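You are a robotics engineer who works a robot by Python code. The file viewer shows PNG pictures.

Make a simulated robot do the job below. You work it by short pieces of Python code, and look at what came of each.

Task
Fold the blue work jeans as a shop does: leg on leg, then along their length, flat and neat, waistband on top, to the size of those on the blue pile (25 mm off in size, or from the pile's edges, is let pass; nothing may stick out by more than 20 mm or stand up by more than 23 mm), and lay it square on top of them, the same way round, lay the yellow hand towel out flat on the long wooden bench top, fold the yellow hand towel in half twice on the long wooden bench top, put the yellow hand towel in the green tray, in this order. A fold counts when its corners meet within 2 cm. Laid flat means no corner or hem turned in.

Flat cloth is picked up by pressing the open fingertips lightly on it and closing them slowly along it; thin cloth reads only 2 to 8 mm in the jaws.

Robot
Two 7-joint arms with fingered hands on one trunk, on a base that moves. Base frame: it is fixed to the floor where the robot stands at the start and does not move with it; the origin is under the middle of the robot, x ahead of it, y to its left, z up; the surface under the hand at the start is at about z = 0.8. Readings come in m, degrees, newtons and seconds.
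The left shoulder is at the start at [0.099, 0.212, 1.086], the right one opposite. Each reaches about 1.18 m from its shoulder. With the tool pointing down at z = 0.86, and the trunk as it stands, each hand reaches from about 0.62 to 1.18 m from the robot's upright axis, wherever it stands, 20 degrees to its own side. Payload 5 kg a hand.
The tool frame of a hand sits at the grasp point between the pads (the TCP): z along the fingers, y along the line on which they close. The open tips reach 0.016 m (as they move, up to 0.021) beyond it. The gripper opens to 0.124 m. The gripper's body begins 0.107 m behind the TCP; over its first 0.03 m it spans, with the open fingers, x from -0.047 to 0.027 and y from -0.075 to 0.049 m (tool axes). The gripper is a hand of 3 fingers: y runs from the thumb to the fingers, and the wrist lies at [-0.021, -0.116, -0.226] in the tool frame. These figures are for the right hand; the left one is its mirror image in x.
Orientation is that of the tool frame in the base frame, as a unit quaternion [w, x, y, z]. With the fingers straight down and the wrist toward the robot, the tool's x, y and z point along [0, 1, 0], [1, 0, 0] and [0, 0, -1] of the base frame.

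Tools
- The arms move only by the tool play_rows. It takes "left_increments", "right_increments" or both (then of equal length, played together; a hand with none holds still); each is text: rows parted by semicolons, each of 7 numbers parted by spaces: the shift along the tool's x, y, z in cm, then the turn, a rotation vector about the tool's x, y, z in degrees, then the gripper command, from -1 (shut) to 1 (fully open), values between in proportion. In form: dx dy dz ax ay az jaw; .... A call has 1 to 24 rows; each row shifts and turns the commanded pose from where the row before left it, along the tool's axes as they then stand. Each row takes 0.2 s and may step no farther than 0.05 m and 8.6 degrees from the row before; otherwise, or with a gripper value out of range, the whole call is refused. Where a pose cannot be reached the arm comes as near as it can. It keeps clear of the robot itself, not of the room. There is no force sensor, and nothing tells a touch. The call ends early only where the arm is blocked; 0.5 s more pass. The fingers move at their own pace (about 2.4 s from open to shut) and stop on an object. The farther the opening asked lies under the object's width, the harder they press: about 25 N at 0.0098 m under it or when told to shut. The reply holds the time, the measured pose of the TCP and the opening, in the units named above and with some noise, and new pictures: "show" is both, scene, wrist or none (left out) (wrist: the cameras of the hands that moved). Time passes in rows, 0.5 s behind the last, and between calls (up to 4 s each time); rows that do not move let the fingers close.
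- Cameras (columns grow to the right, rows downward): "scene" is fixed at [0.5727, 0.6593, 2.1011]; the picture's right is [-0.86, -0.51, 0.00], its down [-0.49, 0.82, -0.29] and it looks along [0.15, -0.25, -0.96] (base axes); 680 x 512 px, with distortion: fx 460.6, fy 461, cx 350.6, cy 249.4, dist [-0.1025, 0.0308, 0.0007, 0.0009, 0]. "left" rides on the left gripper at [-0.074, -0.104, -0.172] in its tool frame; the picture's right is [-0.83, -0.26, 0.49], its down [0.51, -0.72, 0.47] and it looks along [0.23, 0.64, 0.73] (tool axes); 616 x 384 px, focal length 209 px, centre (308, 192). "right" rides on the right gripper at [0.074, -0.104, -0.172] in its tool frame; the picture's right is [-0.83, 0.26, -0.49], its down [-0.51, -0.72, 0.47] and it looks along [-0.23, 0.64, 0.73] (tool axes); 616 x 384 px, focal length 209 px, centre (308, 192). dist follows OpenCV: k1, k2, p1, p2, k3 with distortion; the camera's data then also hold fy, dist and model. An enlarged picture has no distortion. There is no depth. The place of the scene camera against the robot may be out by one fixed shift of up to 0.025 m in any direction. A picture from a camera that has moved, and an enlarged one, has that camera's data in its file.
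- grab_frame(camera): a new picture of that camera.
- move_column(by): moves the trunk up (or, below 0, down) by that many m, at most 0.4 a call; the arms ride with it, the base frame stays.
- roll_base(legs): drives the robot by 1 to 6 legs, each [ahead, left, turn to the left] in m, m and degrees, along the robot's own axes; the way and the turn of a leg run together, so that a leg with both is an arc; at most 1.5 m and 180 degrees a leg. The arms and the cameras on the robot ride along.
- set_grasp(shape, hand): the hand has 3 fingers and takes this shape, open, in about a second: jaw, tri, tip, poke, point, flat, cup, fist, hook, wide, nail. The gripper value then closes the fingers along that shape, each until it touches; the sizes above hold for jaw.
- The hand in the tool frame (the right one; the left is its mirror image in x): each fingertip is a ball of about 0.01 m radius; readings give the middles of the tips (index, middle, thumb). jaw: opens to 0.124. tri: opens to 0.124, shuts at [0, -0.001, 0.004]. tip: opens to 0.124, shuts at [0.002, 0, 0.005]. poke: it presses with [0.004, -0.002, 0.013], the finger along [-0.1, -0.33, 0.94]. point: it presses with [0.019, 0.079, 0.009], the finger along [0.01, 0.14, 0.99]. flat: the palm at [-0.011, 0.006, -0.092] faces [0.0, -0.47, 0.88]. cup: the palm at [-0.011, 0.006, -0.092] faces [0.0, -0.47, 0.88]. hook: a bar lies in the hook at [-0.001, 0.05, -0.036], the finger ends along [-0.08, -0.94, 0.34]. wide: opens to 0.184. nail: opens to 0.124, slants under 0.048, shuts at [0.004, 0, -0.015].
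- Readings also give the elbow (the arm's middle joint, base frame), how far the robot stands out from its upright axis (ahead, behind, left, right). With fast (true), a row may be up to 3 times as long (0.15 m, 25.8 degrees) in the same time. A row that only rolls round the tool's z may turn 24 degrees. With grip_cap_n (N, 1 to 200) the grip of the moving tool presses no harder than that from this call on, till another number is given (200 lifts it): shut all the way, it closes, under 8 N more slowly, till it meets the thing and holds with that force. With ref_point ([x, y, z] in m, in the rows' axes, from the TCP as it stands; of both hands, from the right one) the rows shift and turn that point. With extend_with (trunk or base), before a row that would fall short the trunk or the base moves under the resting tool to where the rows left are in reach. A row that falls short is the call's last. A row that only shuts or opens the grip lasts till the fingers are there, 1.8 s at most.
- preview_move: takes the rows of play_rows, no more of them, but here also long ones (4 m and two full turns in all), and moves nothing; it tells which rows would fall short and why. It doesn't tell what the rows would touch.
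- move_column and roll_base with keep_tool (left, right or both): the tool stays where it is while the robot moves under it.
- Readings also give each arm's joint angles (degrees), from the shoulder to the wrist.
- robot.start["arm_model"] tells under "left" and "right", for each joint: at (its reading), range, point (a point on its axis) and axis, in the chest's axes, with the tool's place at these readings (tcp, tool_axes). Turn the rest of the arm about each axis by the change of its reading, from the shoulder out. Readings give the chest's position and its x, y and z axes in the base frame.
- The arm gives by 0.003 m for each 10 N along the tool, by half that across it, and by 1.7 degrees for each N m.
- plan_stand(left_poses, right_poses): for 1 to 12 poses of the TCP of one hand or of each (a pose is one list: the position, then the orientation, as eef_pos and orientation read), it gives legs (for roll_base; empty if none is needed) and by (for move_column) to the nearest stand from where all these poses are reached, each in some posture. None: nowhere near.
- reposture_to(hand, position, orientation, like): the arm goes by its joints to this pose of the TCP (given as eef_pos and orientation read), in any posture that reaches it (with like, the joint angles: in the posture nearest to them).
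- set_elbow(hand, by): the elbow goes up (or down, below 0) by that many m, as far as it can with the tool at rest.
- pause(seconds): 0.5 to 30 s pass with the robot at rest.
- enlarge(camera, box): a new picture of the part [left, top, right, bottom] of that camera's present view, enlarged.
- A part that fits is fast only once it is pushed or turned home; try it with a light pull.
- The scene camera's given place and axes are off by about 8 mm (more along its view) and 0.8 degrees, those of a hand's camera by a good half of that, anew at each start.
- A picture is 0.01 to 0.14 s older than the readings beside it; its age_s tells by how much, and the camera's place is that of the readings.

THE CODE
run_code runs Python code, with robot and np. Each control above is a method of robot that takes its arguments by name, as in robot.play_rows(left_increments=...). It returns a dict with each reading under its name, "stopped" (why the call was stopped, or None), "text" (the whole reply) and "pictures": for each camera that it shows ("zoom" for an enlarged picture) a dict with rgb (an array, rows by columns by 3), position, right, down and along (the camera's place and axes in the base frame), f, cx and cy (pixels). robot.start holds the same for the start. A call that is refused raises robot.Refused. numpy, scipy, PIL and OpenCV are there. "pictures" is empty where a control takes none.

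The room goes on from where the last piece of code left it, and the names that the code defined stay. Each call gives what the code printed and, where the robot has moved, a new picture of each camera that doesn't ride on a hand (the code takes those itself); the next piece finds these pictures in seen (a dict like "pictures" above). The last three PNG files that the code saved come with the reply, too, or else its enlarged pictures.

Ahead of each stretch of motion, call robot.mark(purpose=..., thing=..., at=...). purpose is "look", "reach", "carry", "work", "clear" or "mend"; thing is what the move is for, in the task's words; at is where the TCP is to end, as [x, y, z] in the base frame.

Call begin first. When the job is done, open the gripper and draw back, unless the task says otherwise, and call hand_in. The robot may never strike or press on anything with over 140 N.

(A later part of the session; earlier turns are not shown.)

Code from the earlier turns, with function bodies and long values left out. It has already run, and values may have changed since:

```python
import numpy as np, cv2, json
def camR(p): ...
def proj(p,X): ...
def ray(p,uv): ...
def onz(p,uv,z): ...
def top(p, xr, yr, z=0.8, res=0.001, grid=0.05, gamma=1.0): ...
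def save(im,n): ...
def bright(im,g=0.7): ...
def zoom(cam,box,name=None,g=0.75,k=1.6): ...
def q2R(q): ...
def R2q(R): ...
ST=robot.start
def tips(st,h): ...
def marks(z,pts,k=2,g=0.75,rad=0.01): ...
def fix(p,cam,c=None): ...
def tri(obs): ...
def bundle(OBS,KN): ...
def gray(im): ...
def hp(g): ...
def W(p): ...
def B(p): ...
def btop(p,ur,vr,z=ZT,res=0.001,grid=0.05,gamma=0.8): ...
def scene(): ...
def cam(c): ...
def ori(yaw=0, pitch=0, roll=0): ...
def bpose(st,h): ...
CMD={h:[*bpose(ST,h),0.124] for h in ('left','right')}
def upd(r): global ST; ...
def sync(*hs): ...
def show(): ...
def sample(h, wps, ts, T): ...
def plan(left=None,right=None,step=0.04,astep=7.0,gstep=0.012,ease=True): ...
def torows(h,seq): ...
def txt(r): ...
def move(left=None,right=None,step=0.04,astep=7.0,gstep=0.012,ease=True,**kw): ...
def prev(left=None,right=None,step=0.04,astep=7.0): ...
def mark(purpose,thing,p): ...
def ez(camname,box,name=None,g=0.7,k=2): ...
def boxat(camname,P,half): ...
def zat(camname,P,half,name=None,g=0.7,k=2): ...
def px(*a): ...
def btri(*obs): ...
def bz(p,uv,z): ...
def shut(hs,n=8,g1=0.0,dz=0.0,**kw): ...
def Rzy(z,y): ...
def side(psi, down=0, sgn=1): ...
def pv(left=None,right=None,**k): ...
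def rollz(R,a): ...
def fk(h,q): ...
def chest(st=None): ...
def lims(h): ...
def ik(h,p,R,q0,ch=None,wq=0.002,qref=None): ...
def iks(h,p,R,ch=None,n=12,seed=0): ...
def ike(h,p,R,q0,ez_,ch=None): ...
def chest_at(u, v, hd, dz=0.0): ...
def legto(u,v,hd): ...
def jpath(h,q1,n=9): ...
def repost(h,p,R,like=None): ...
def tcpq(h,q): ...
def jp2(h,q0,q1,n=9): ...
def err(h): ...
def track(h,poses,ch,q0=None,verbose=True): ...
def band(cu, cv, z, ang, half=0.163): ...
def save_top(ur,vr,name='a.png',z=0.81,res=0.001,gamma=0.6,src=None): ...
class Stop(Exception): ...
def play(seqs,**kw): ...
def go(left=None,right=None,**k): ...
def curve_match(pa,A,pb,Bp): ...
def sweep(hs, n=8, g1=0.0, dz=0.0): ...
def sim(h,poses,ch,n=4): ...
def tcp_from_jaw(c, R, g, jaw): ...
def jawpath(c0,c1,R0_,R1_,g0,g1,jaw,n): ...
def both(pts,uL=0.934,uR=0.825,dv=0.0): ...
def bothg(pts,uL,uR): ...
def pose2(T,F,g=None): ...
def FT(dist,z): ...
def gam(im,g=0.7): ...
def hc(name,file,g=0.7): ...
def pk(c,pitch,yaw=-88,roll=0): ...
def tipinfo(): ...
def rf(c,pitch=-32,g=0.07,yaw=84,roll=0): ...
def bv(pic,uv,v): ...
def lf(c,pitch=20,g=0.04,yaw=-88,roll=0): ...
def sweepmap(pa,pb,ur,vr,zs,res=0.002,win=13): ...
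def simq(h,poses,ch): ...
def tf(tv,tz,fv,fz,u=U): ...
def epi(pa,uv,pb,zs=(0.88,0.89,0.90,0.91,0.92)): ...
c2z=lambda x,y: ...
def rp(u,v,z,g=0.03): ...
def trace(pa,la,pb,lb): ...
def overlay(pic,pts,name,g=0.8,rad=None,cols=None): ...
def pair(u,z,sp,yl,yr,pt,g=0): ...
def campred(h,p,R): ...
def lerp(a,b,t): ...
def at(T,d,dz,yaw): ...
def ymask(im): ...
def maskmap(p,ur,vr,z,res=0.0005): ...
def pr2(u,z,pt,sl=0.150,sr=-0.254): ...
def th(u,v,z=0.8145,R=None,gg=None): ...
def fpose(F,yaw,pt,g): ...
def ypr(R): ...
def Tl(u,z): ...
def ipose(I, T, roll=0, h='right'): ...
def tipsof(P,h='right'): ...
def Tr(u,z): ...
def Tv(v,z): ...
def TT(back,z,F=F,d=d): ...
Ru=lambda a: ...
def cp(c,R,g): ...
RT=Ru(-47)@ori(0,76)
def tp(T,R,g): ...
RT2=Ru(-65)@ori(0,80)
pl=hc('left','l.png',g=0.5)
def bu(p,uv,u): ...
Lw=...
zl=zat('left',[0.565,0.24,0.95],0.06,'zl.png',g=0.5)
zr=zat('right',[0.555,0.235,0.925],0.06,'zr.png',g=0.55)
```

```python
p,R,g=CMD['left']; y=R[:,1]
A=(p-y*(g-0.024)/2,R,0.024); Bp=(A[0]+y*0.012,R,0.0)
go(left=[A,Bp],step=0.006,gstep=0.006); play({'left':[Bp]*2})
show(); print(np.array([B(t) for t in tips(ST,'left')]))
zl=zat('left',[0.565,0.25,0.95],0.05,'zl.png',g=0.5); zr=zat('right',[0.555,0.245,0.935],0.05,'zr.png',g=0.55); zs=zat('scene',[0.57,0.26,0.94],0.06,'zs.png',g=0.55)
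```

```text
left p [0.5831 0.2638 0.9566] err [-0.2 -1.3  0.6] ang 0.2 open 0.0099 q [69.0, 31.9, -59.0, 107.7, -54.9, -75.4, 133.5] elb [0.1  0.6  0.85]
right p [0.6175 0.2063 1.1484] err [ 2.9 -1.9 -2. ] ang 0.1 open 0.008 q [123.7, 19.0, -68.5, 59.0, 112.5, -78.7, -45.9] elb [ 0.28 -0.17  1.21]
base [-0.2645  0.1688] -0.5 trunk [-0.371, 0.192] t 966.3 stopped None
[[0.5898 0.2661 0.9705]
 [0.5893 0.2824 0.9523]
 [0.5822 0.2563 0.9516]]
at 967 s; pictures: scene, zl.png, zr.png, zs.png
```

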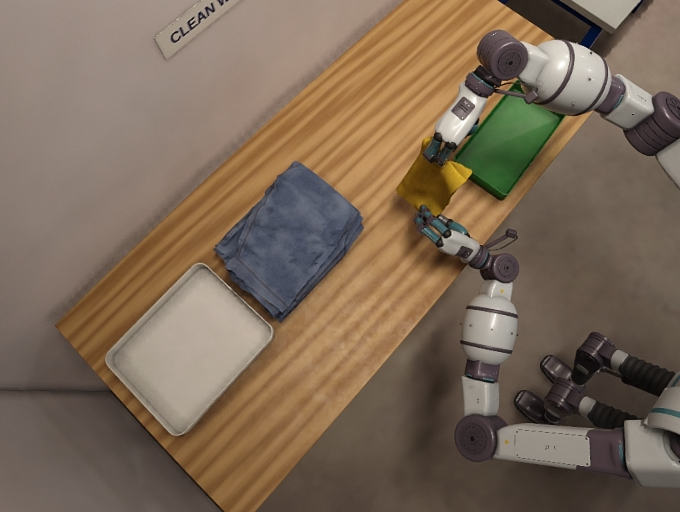

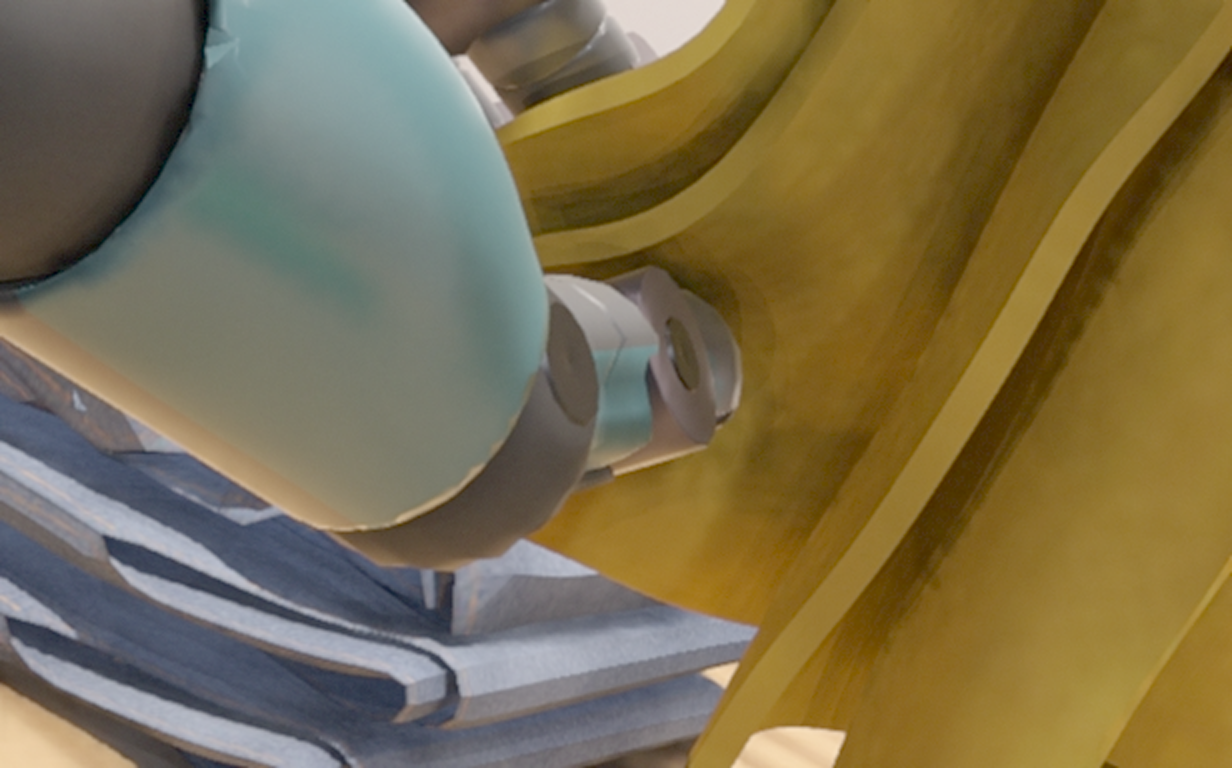

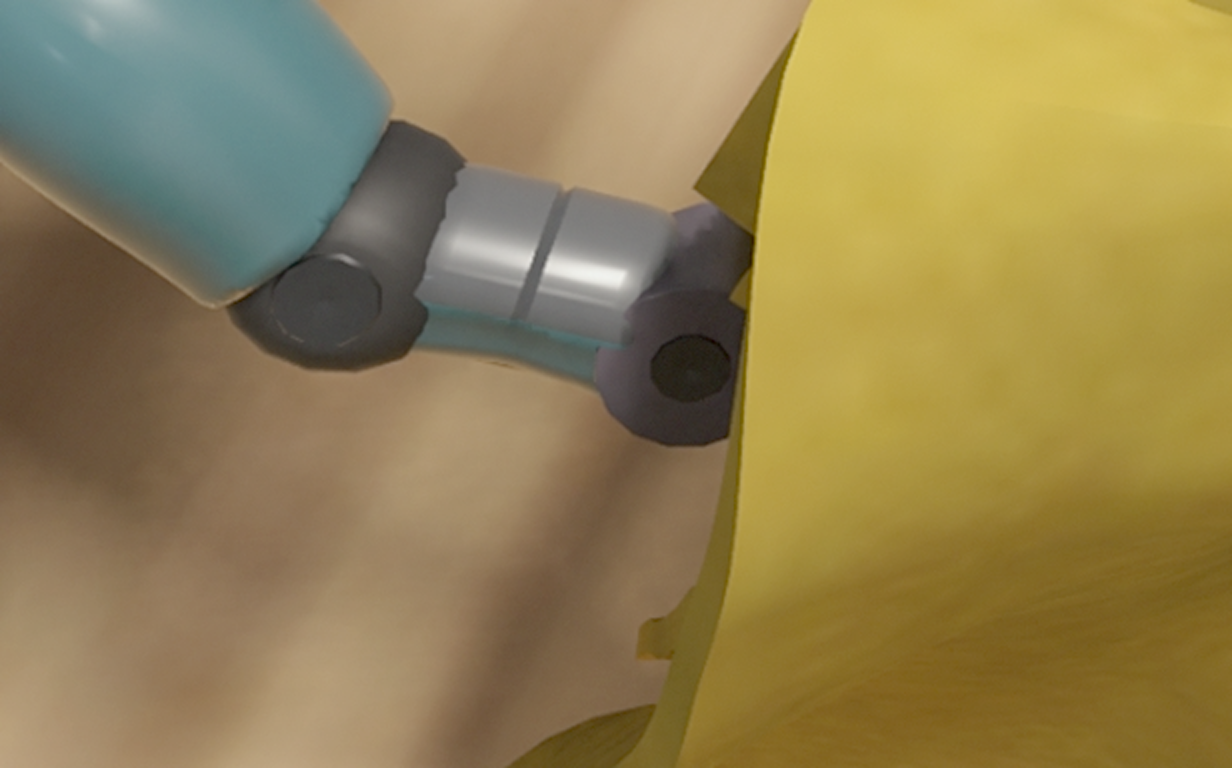

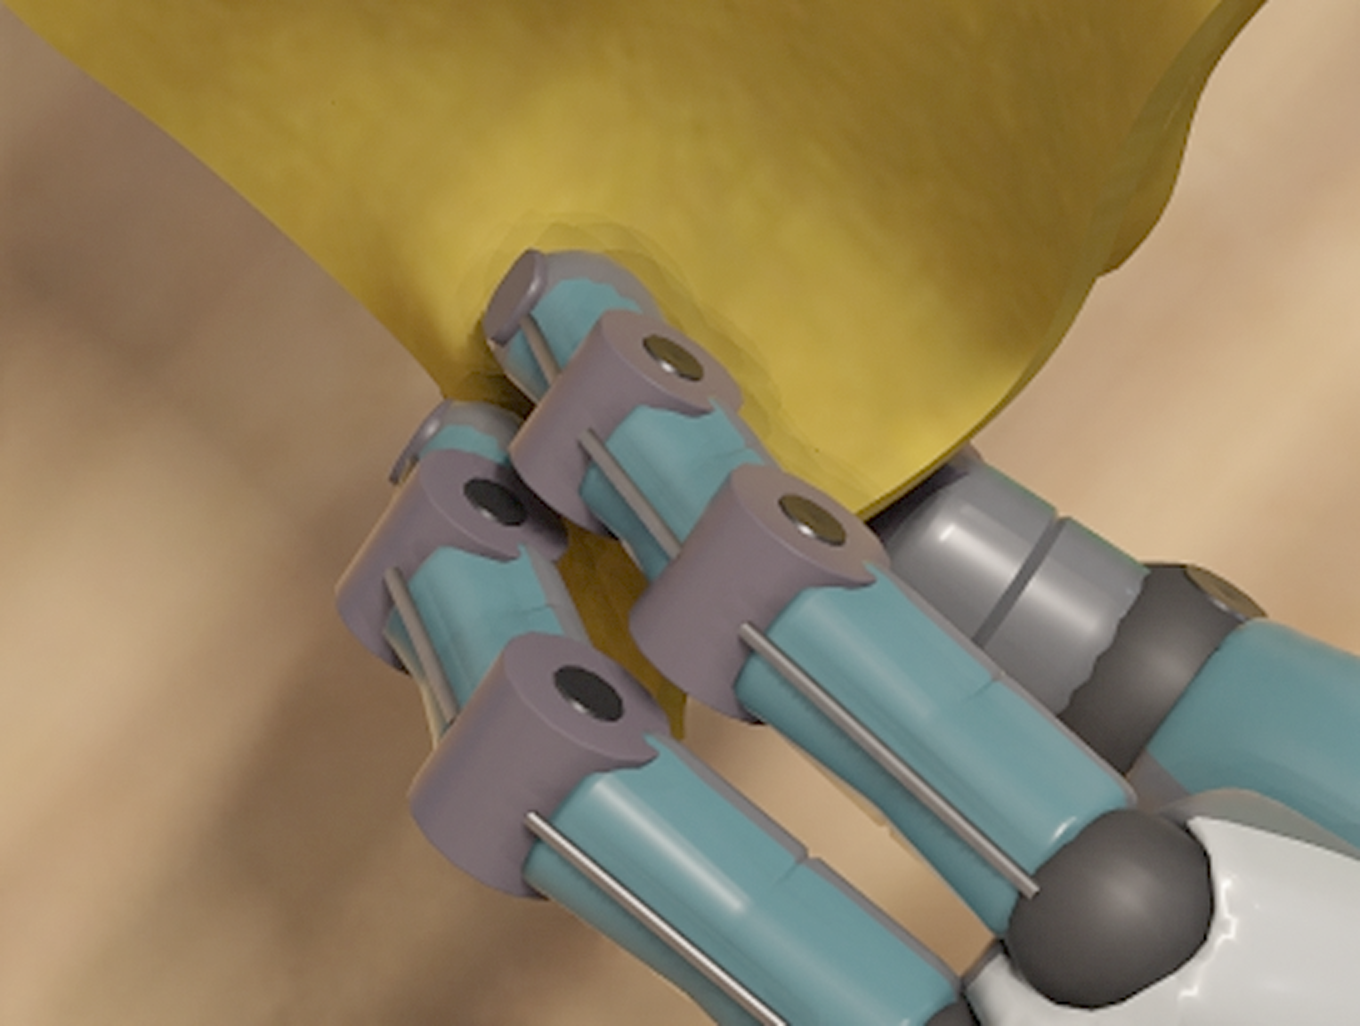

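```python
Rw=[(np.array([0.59,0.26,1.14]),ori(88,18),0.0),(np.array([0.55,0.33,1.125]),ori(88,30),0.0),(np.array([0.51,0.40,1.11]),ori(88,42),0.0)]
Lw=[(np.array([0.558,0.365,0.985]),Ru(-32)@ori(-3,66),0.0),(np.array([0.517,0.485,1.03]),Ru(-14)@ori(-6,55),0.0),(np.array([0.476,0.585,1.09]),ori(-8,45),0.0)]
for a,b in zip(Rw,Lw): print(np.linalg.norm(a[0]-b[0]).round(3))
print(pv(left=Lw,right=Rw))
print(simq('right',[(p,R) for p,R,g in Rw],chest())[0]); print(simq('left',[(p,R) for p,R,g in Lw],chest())[0])
```

```text
0.19
0.185
0.189
11 rows: every row is in reach
   r [0.59 0.26 1.14] [127.  23. -82.  67. 130. -62. -50.] e 0.000 m 33 elb [ 0.27 -0.2   1.23] wr [0.61 0.08 1.32]
   r [0.55 0.33 1.12] [128.  24. -90.  77. 146. -44. -57.] e 0.000 m 18 elb [ 0.27 -0.21  1.23] wr [0.56 0.12 1.26]
   r [0.51 0.4  1.11] [100.  16. -55.  84. 110. -48. -42.] e 0.000 m 39 elb [ 0.26 -0.15  1.03] wr [0.52 0.16 1.2 ]

   l [0.56 0.36 0.98] [ 134.   46. -137.  118.  -29.  -87.  162.] e 0.000 m 9 elb [0.17 0.71 1.23] wr [0.31 0.39 0.95]
   l [0.52 0.48 1.03] [ 148.   73. -138.  124.  -32.  -51.  138.] e 0.000 m 8 elb [-0.02  0.83  1.23] wr [0.27 0.54 1.05]
   l [0.48 0.58 1.09] [ 32.  96.  -6. 124.   4. -25.  92.] e 0.000 m 19 elb [-0.14  0.85  1.23] wr [0.24 0.64 1.17]
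at 967 s; pictures: scene
```

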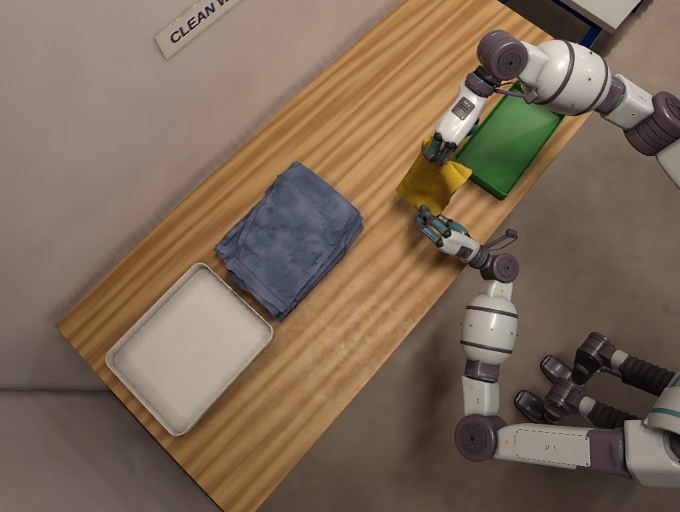

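```python
Lw=[(np.array([0.558,0.365,0.985]),Ru(-32)@ori(0,66),0.0),(np.array([0.517,0.48,1.025]),Ru(-14)@ori(5,55),0.0),(np.array([0.476,0.58,1.075]),ori(10,45),0.0)]
print(simq('left',[(p,R) for p,R,g in Lw],chest())[0])
mark('carry','yellow hand towel',Rw[-1][0])
go(left=Lw,right=Rw,step=0.025,astep=5)
upd(robot.pause(seconds=1.0))
show()
pl=hc('left','l.png'); pr=hc('right','r.png'); zs=zat('scene',[0.50,0.48,1.0],0.16,'zs.png')
```

```text
l [0.56 0.36 0.98] [ 134.   46. -136.  119.  -26.  -89.  160.] e 0.000 m 11 elb [0.17 0.7  1.23] wr [0.3  0.38 0.96]
   l [0.52 0.48 1.02] [ 143.   69. -132.  127.  -19.  -65.  129.] e 0.000 m 15 elb [0.02 0.81 1.23] wr [0.26 0.49 1.06]
   l [0.48 0.58 1.08] [ 169.   81. -145.  130.    3.  -55.   97.] e 0.000 m 0 elb [-0.09  0.85  1.23] wr [0.23 0.56 1.15]

left p [0.4783 0.5785 1.0766] err [ 2.3 -1.5  1.6] ang 0.4 open 0.0056 q [84.4, 83.2, -54.1, 130.2, 7.3, -56.7, 82.3] elb [-0.1   0.85  1.14]
right p [0.5122 0.3983 1.1083] err [ 2.2 -1.7 -1.7] ang 0.3 open 0.0067 q [103.1, 18.1, -59.2, 83.6, 115.1, -44.6, -43.7] elb [ 0.26 -0.17  1.05]
base [-0.2645  0.1688] -0.5 trunk [-0.371, 0.192] t 971.5 stopped None
at 974 s; pictures: scene, l.png, r.png, zs.png
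```

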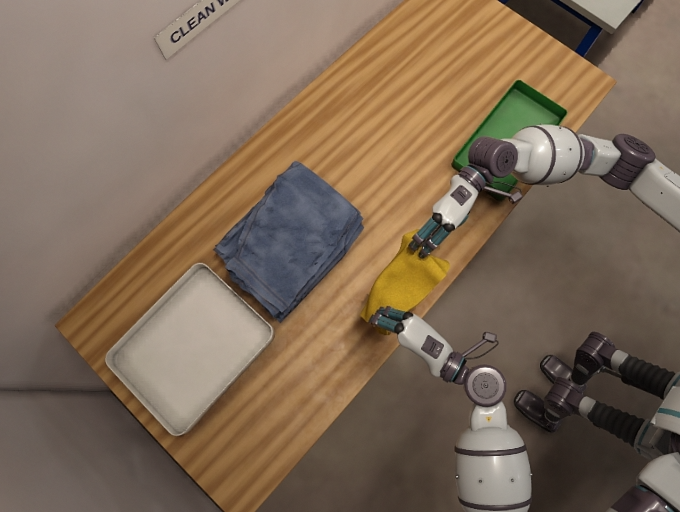

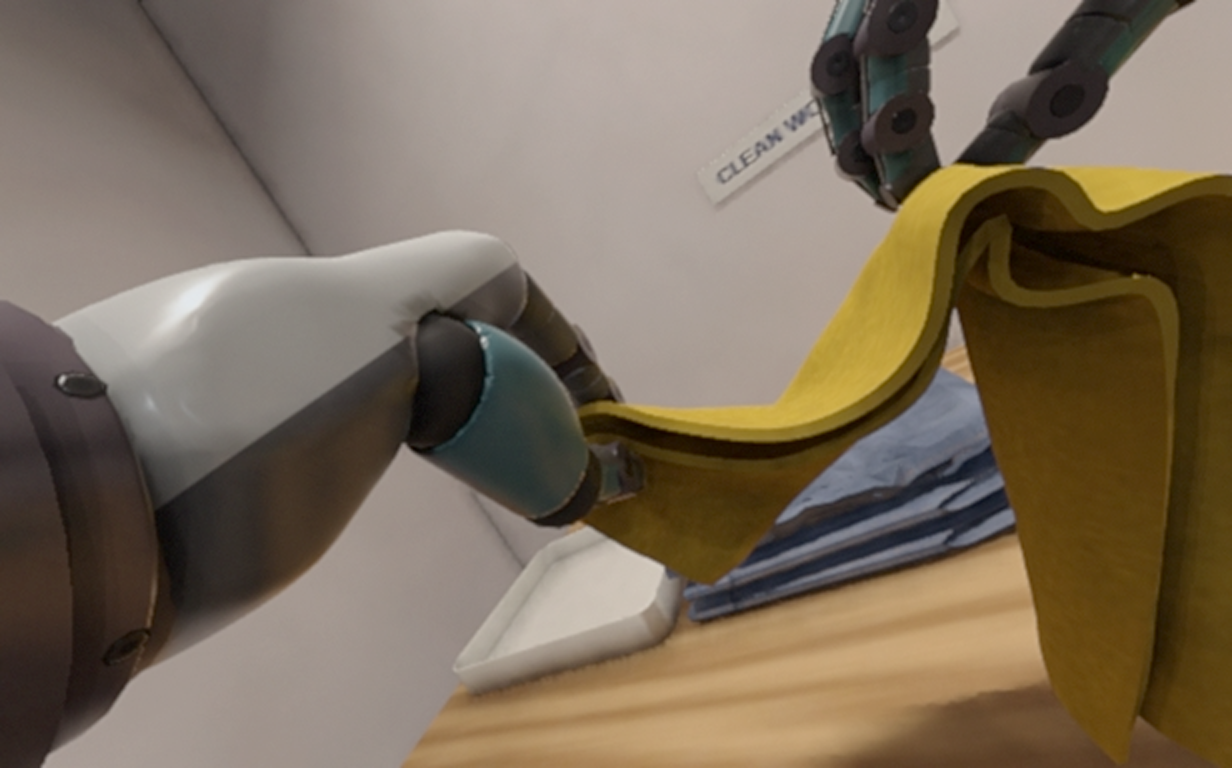

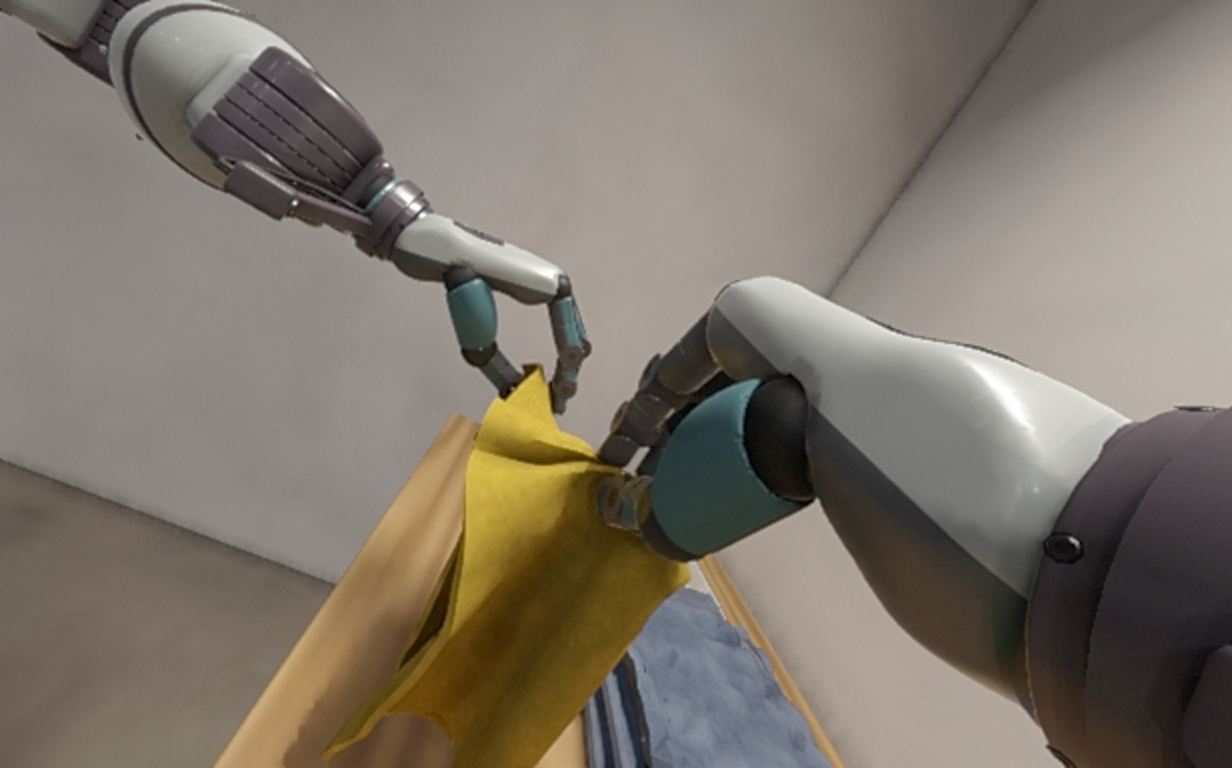

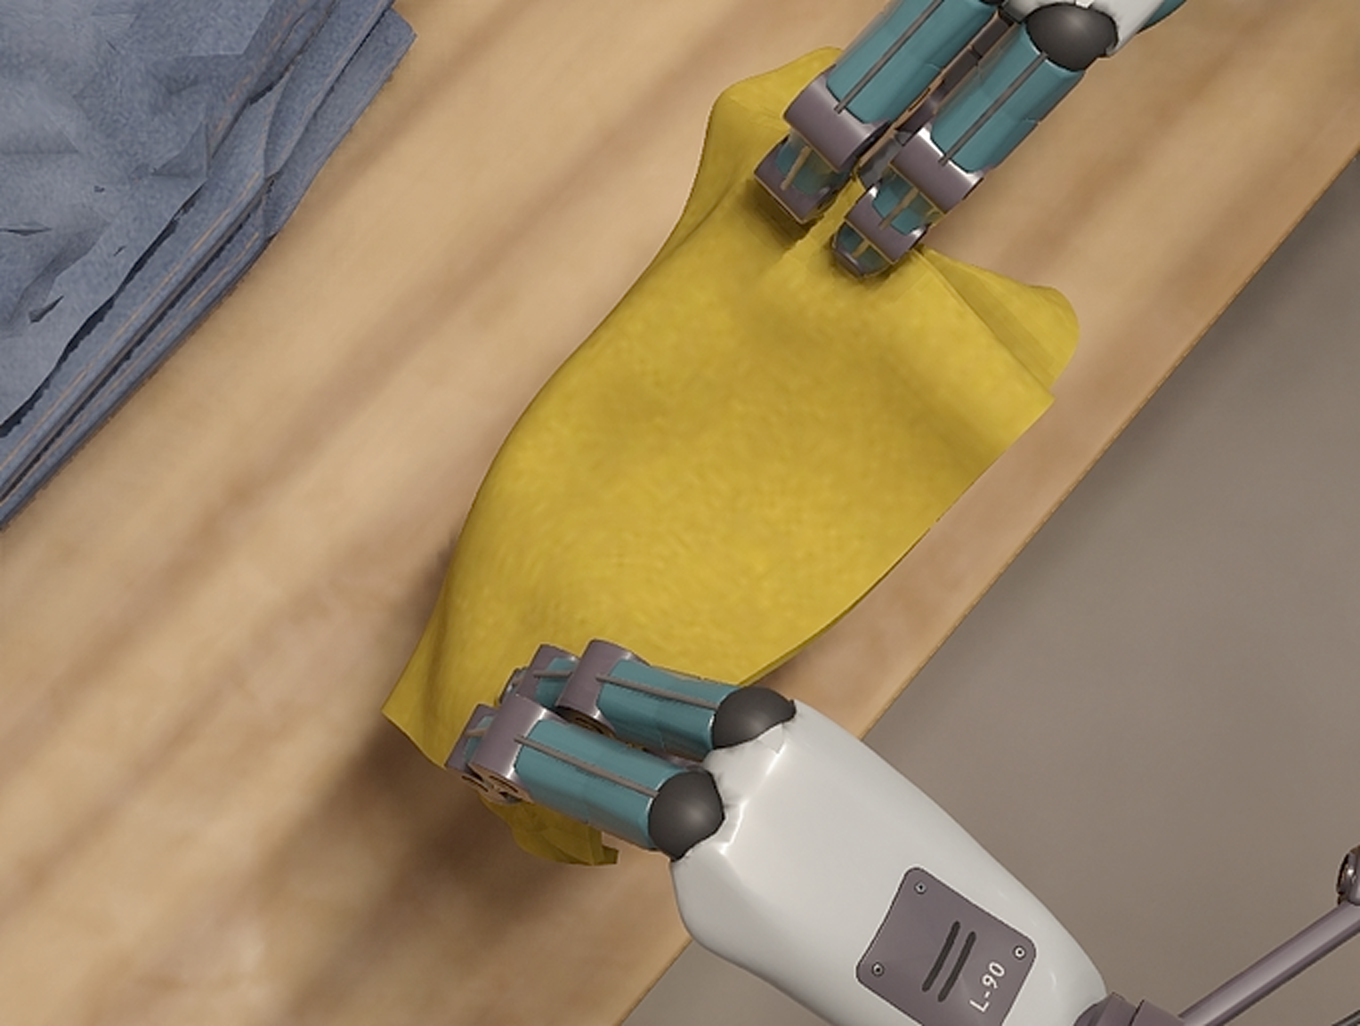

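```python
zr=ez('right',[150,270,310,384],'zr.png',g=0.5); zl=ez('left',[480,280,616,384],'zl.png',g=0.5); zs2=zat('scene',[0.46,0.59,1.05],0.05,'zs2.png',g=0.55)
```

```text
at 974 s; pictures: zr.png, zl.png, zs2.png
```

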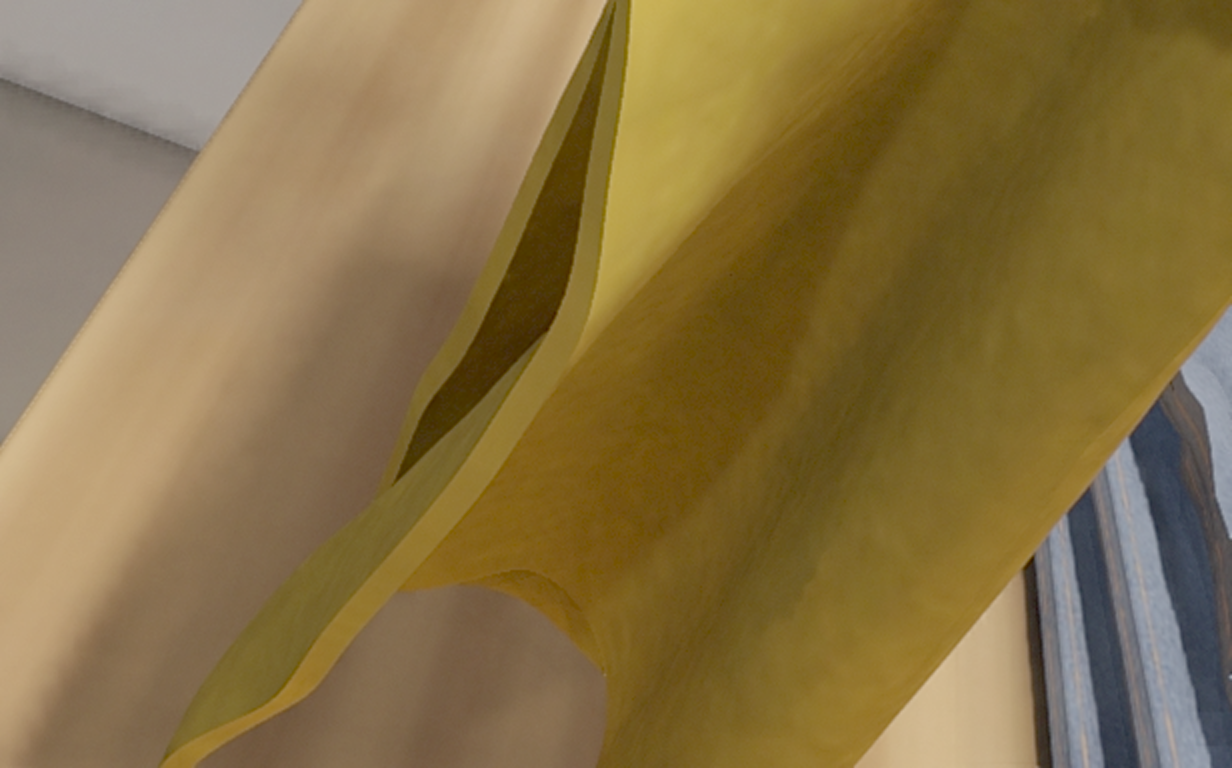

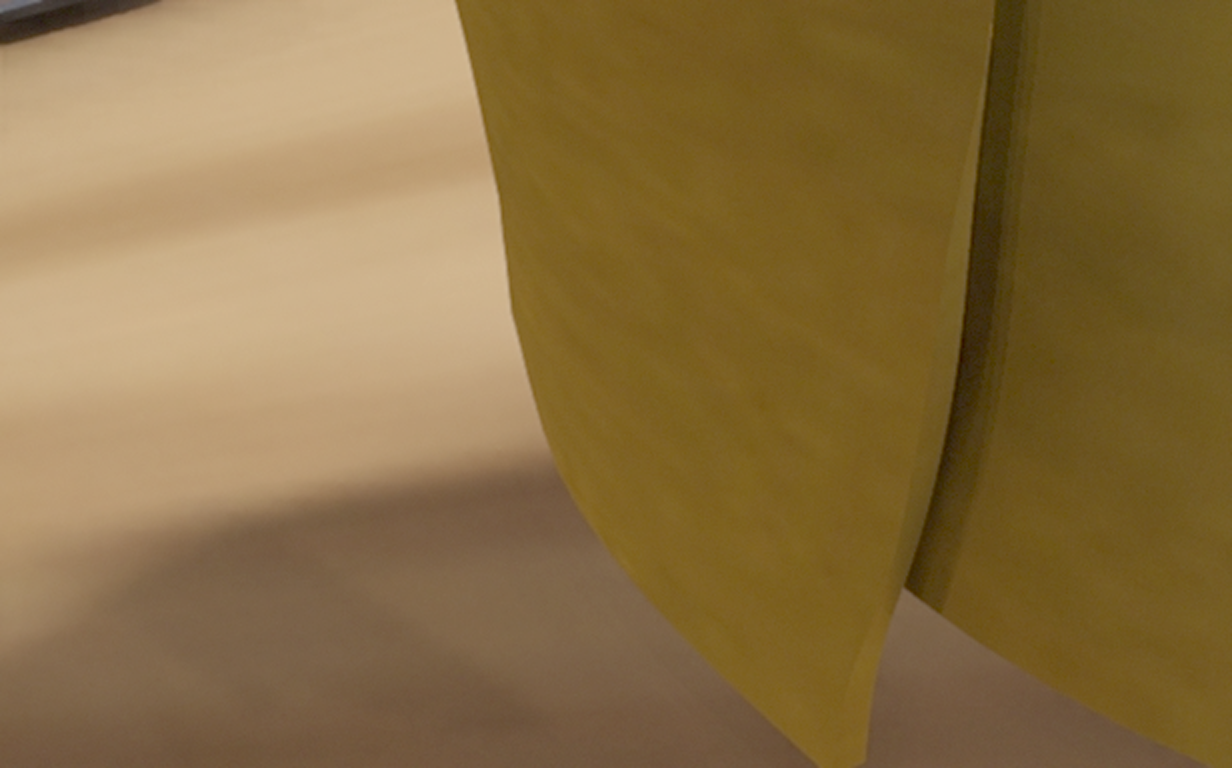

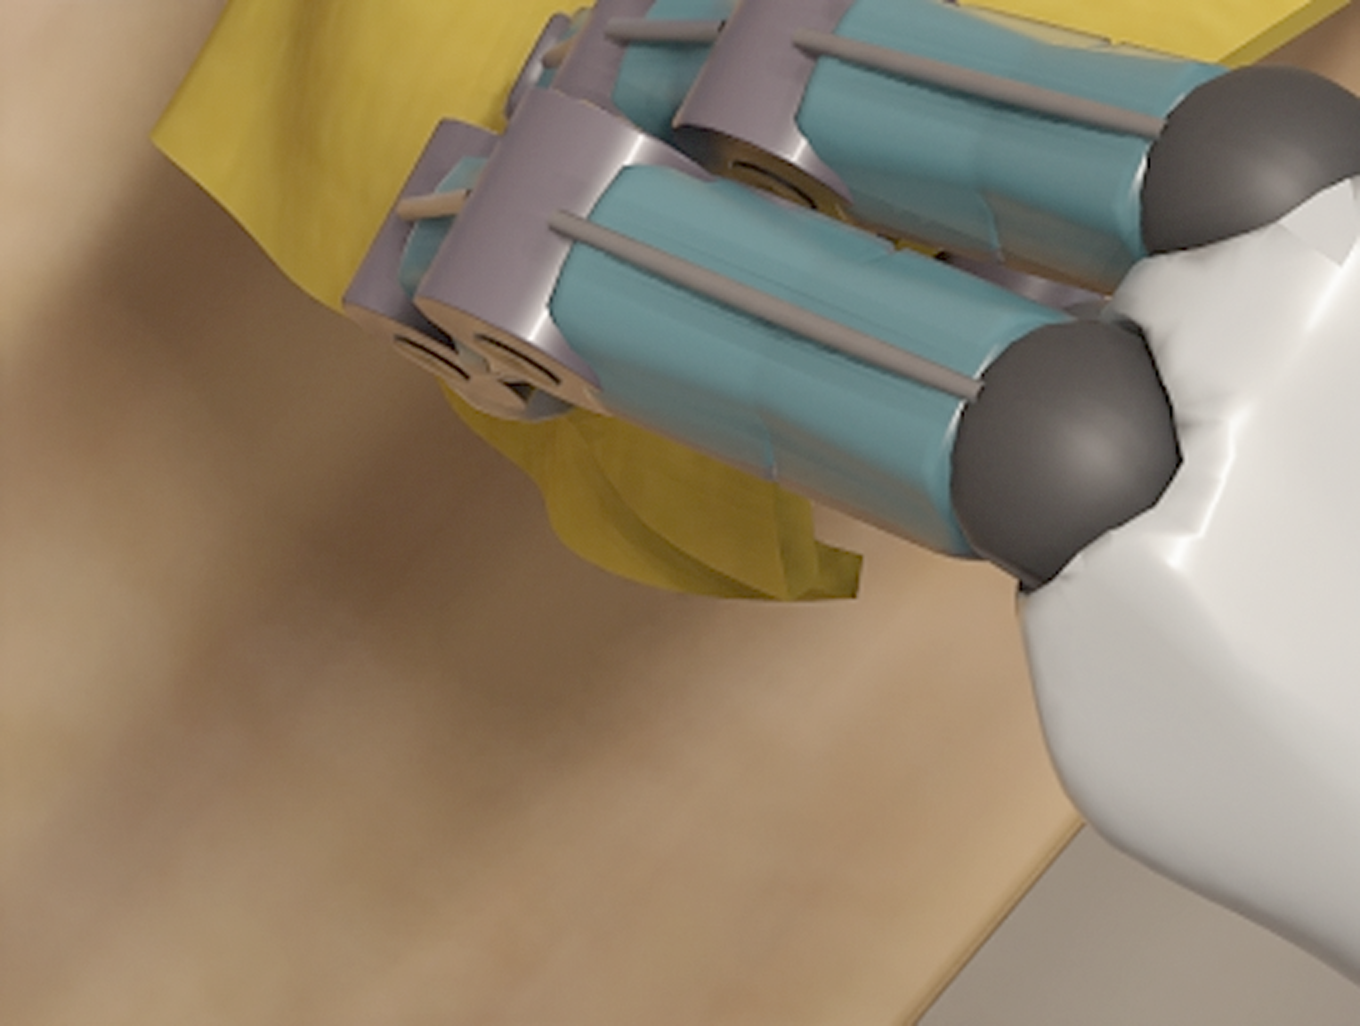

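```python
mark('carry','yellow hand towel',[0.545,0.50,1.06])
r=upd(robot.roll_base(legs=[legto(-0.25,0.275,0.0)])); sync(); CMD['left'][2]=0.0; CMD['right'][2]=0.0
show()
Rw=[(np.array([0.545,0.49,1.062]),ori(88,38),0.0)]
Lw=[(np.array([0.511,0.668,1.02]),ori(-10,48),0.0)]
print(pv(left=Lw,right=Rw))
go(left=Lw,right=Rw,step=0.015,astep=5)
show()
pl=hc('left','l.png'); pr=hc('right','r.png')
```

```text
left p [0.4874 0.692  1.0771] err [0. 0. 0.] ang 0.0 open 0.0056 q [84.4, 83.2, -54.1, 130.2, 7.4, -56.6, 82.3] elb [-0.09  0.96  1.14]
right p [0.5218 0.5107 1.108 ] err [0. 0. 0.] ang 0.0 open 0.0067 q [103.1, 18.2, -59.2, 83.6, 115.1, -44.6, -43.7] elb [ 0.28 -0.06  1.05]
base [-0.2476  0.2728] 0.6000000000000014 trunk [-0.371, 0.192] t 975.4 stopped None
5 rows: every row is in reach
left p [0.5108 0.6682 1.0197] err [-0.2  0.2 -0.3] ang 0.4 open 0.0047 q [76.4, 84.5, -55.2, 121.4, -11.1, -25.9, 95.2] elb [-0.1   0.96  1.14]
right p [0.5475 0.4919 1.0618] err [ 2.5  1.9 -0.2] ang 0.3 open 0.0067 q [102.5, 18.7, -60.8, 80.0, 115.3, -47.5, -47.1] elb [ 0.28 -0.06  1.04]
base [-0.2475  0.2734] 0.6000000000000014 trunk [-0.371, 0.192] t 979.1 stopped None
at 980 s; pictures: scene, l.png, r.png
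```

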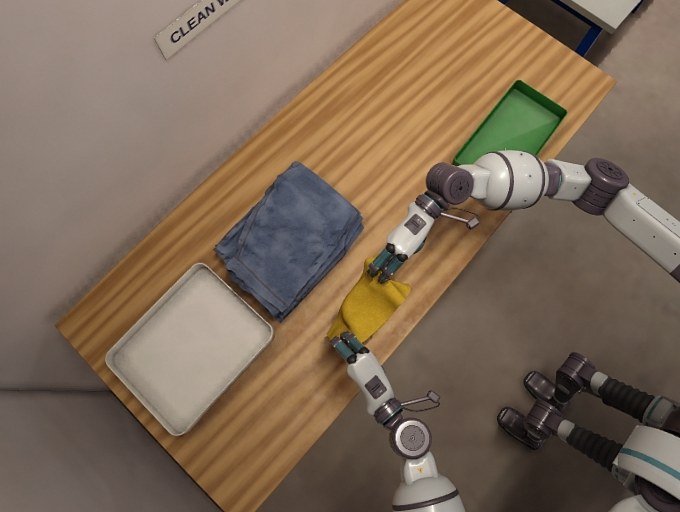

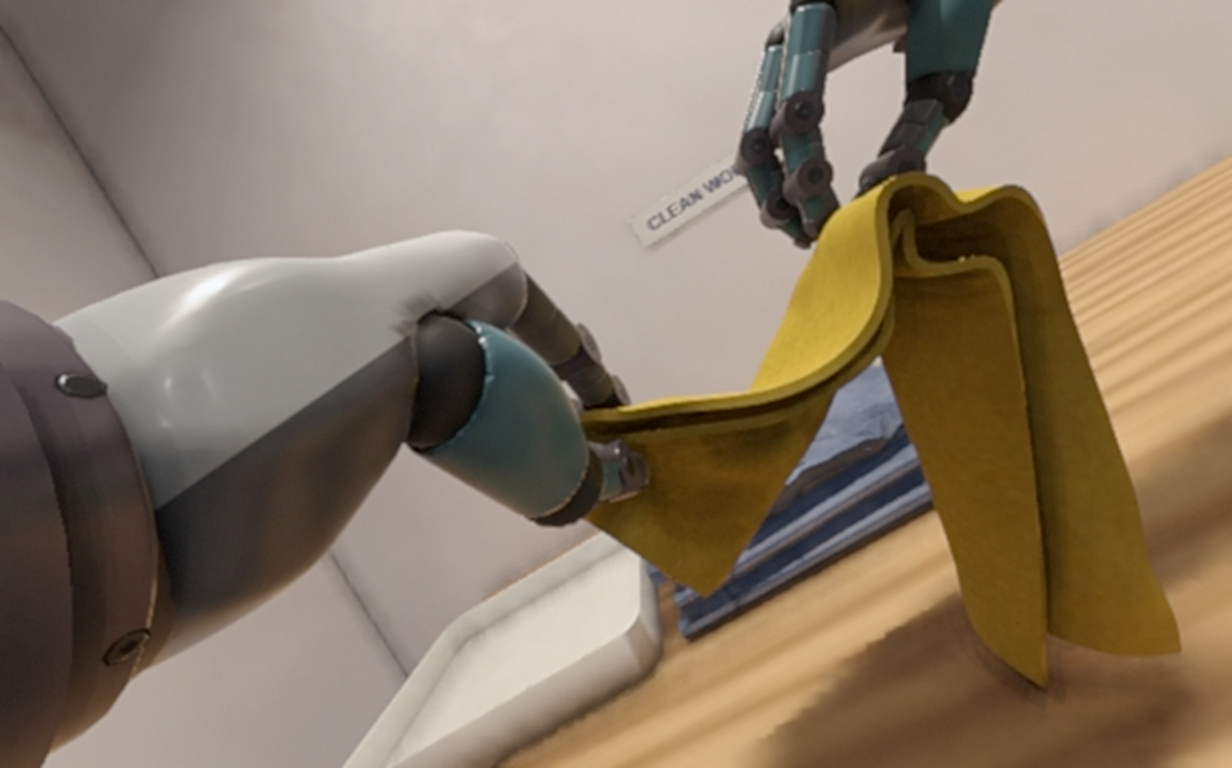

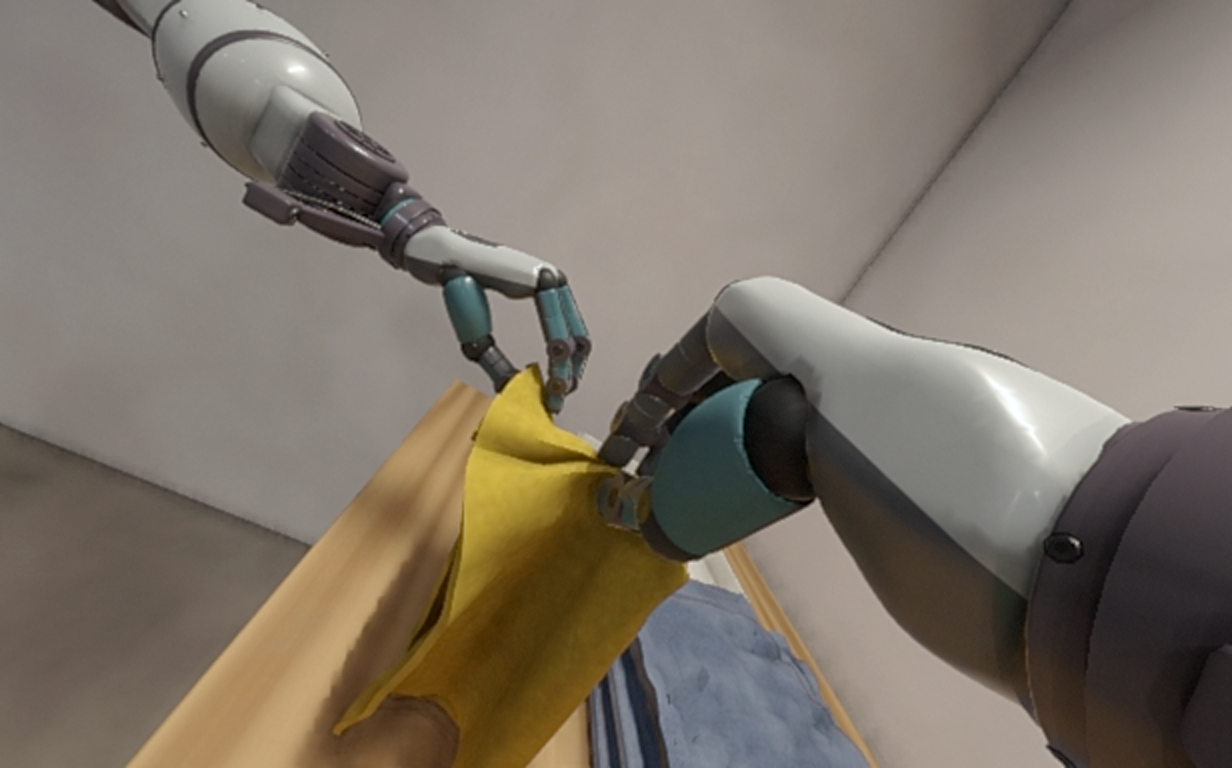

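```python
print('L1',btri((pl,(1178,650)),(pr,(335,733))))
print('L2',[bz(pl,(1043,686),z).round(3) for z in (0.803,0.81,0.82)])
zr=ez('right',[150,290,290,384],'zr.png',g=0.5); zl=ez('left',[450,270,616,374],'zl.png',g=0.5)
```

```text
L1 (array([0.4898, 0.5022, 0.83  ]), [array([-8., -3.]), array([-4.,  2.])])
L2 [array([0.522, 0.542, 0.803]), array([0.516, 0.545, 0.81 ]), array([0.507, 0.548, 0.82 ])]
at 980 s; pictures: zr.png, zl.png
```

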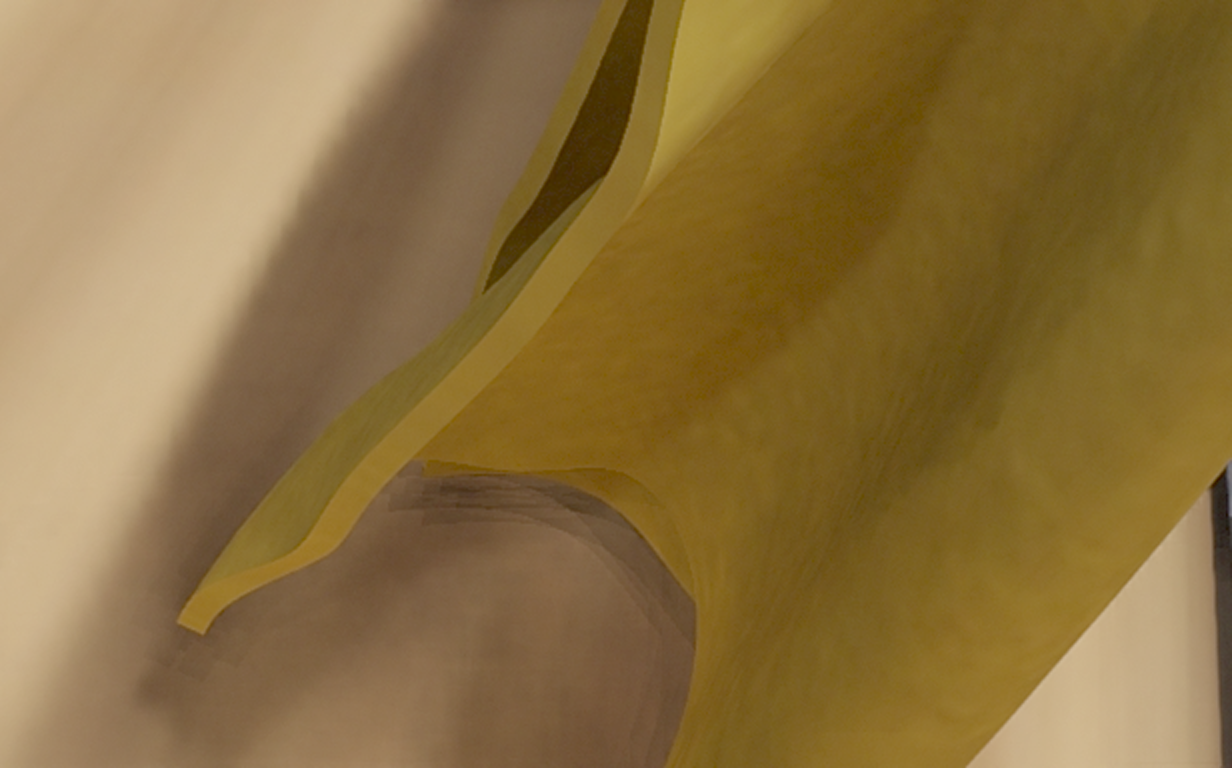

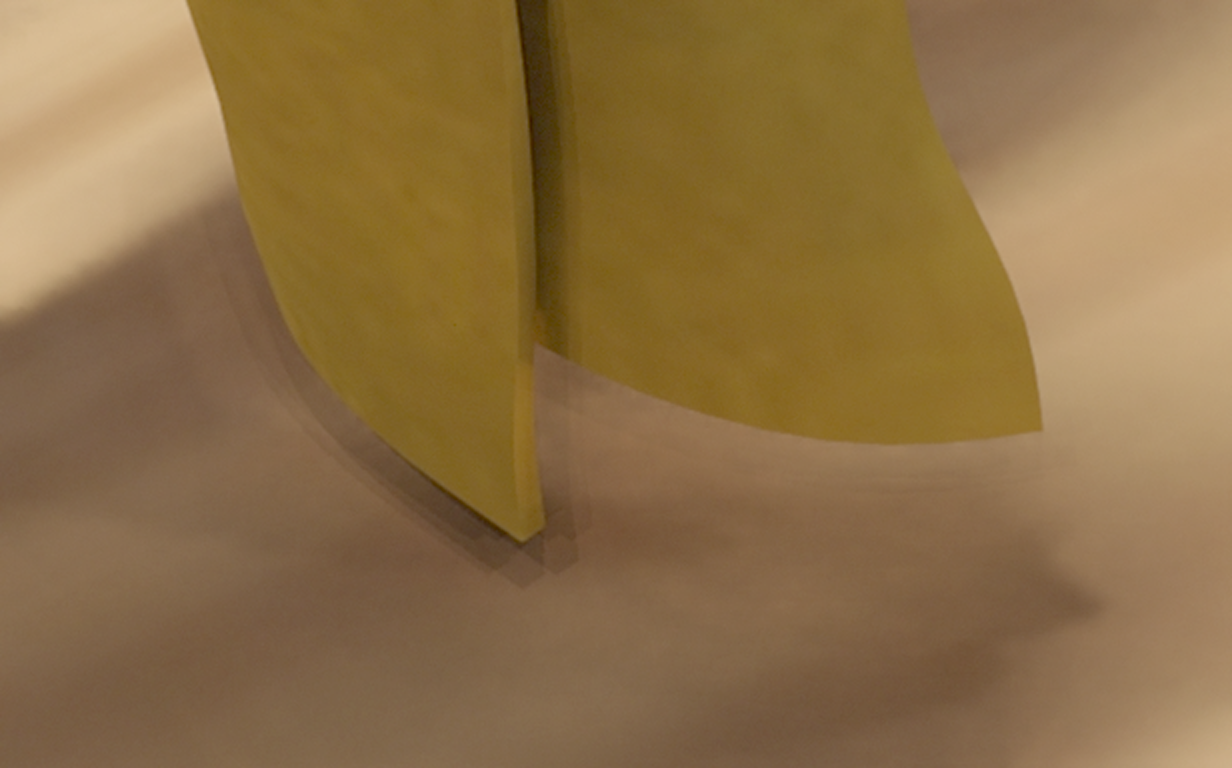

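```python
print('L2',btri((zl,(530,535)),(zr,(428,468))))
print('L1',btri((zl,(1042,432)),(zr,(190,628))))
zf=ez('left',[390,70,550,170],'zf.png',g=0.45); zp=ez('right',[225,195,345,270],'zp.png',g=0.55)
```

```text
L2 (array([0.5177, 0.5456, 0.8118]), [array([-23., -13.]), array([-15.,   7.])])
L1 (array([0.4903, 0.503 , 0.8272]), [array([-42., -17.]), array([-24.,  11.])])
at 980 s; pictures: zf.png, zp.png
```

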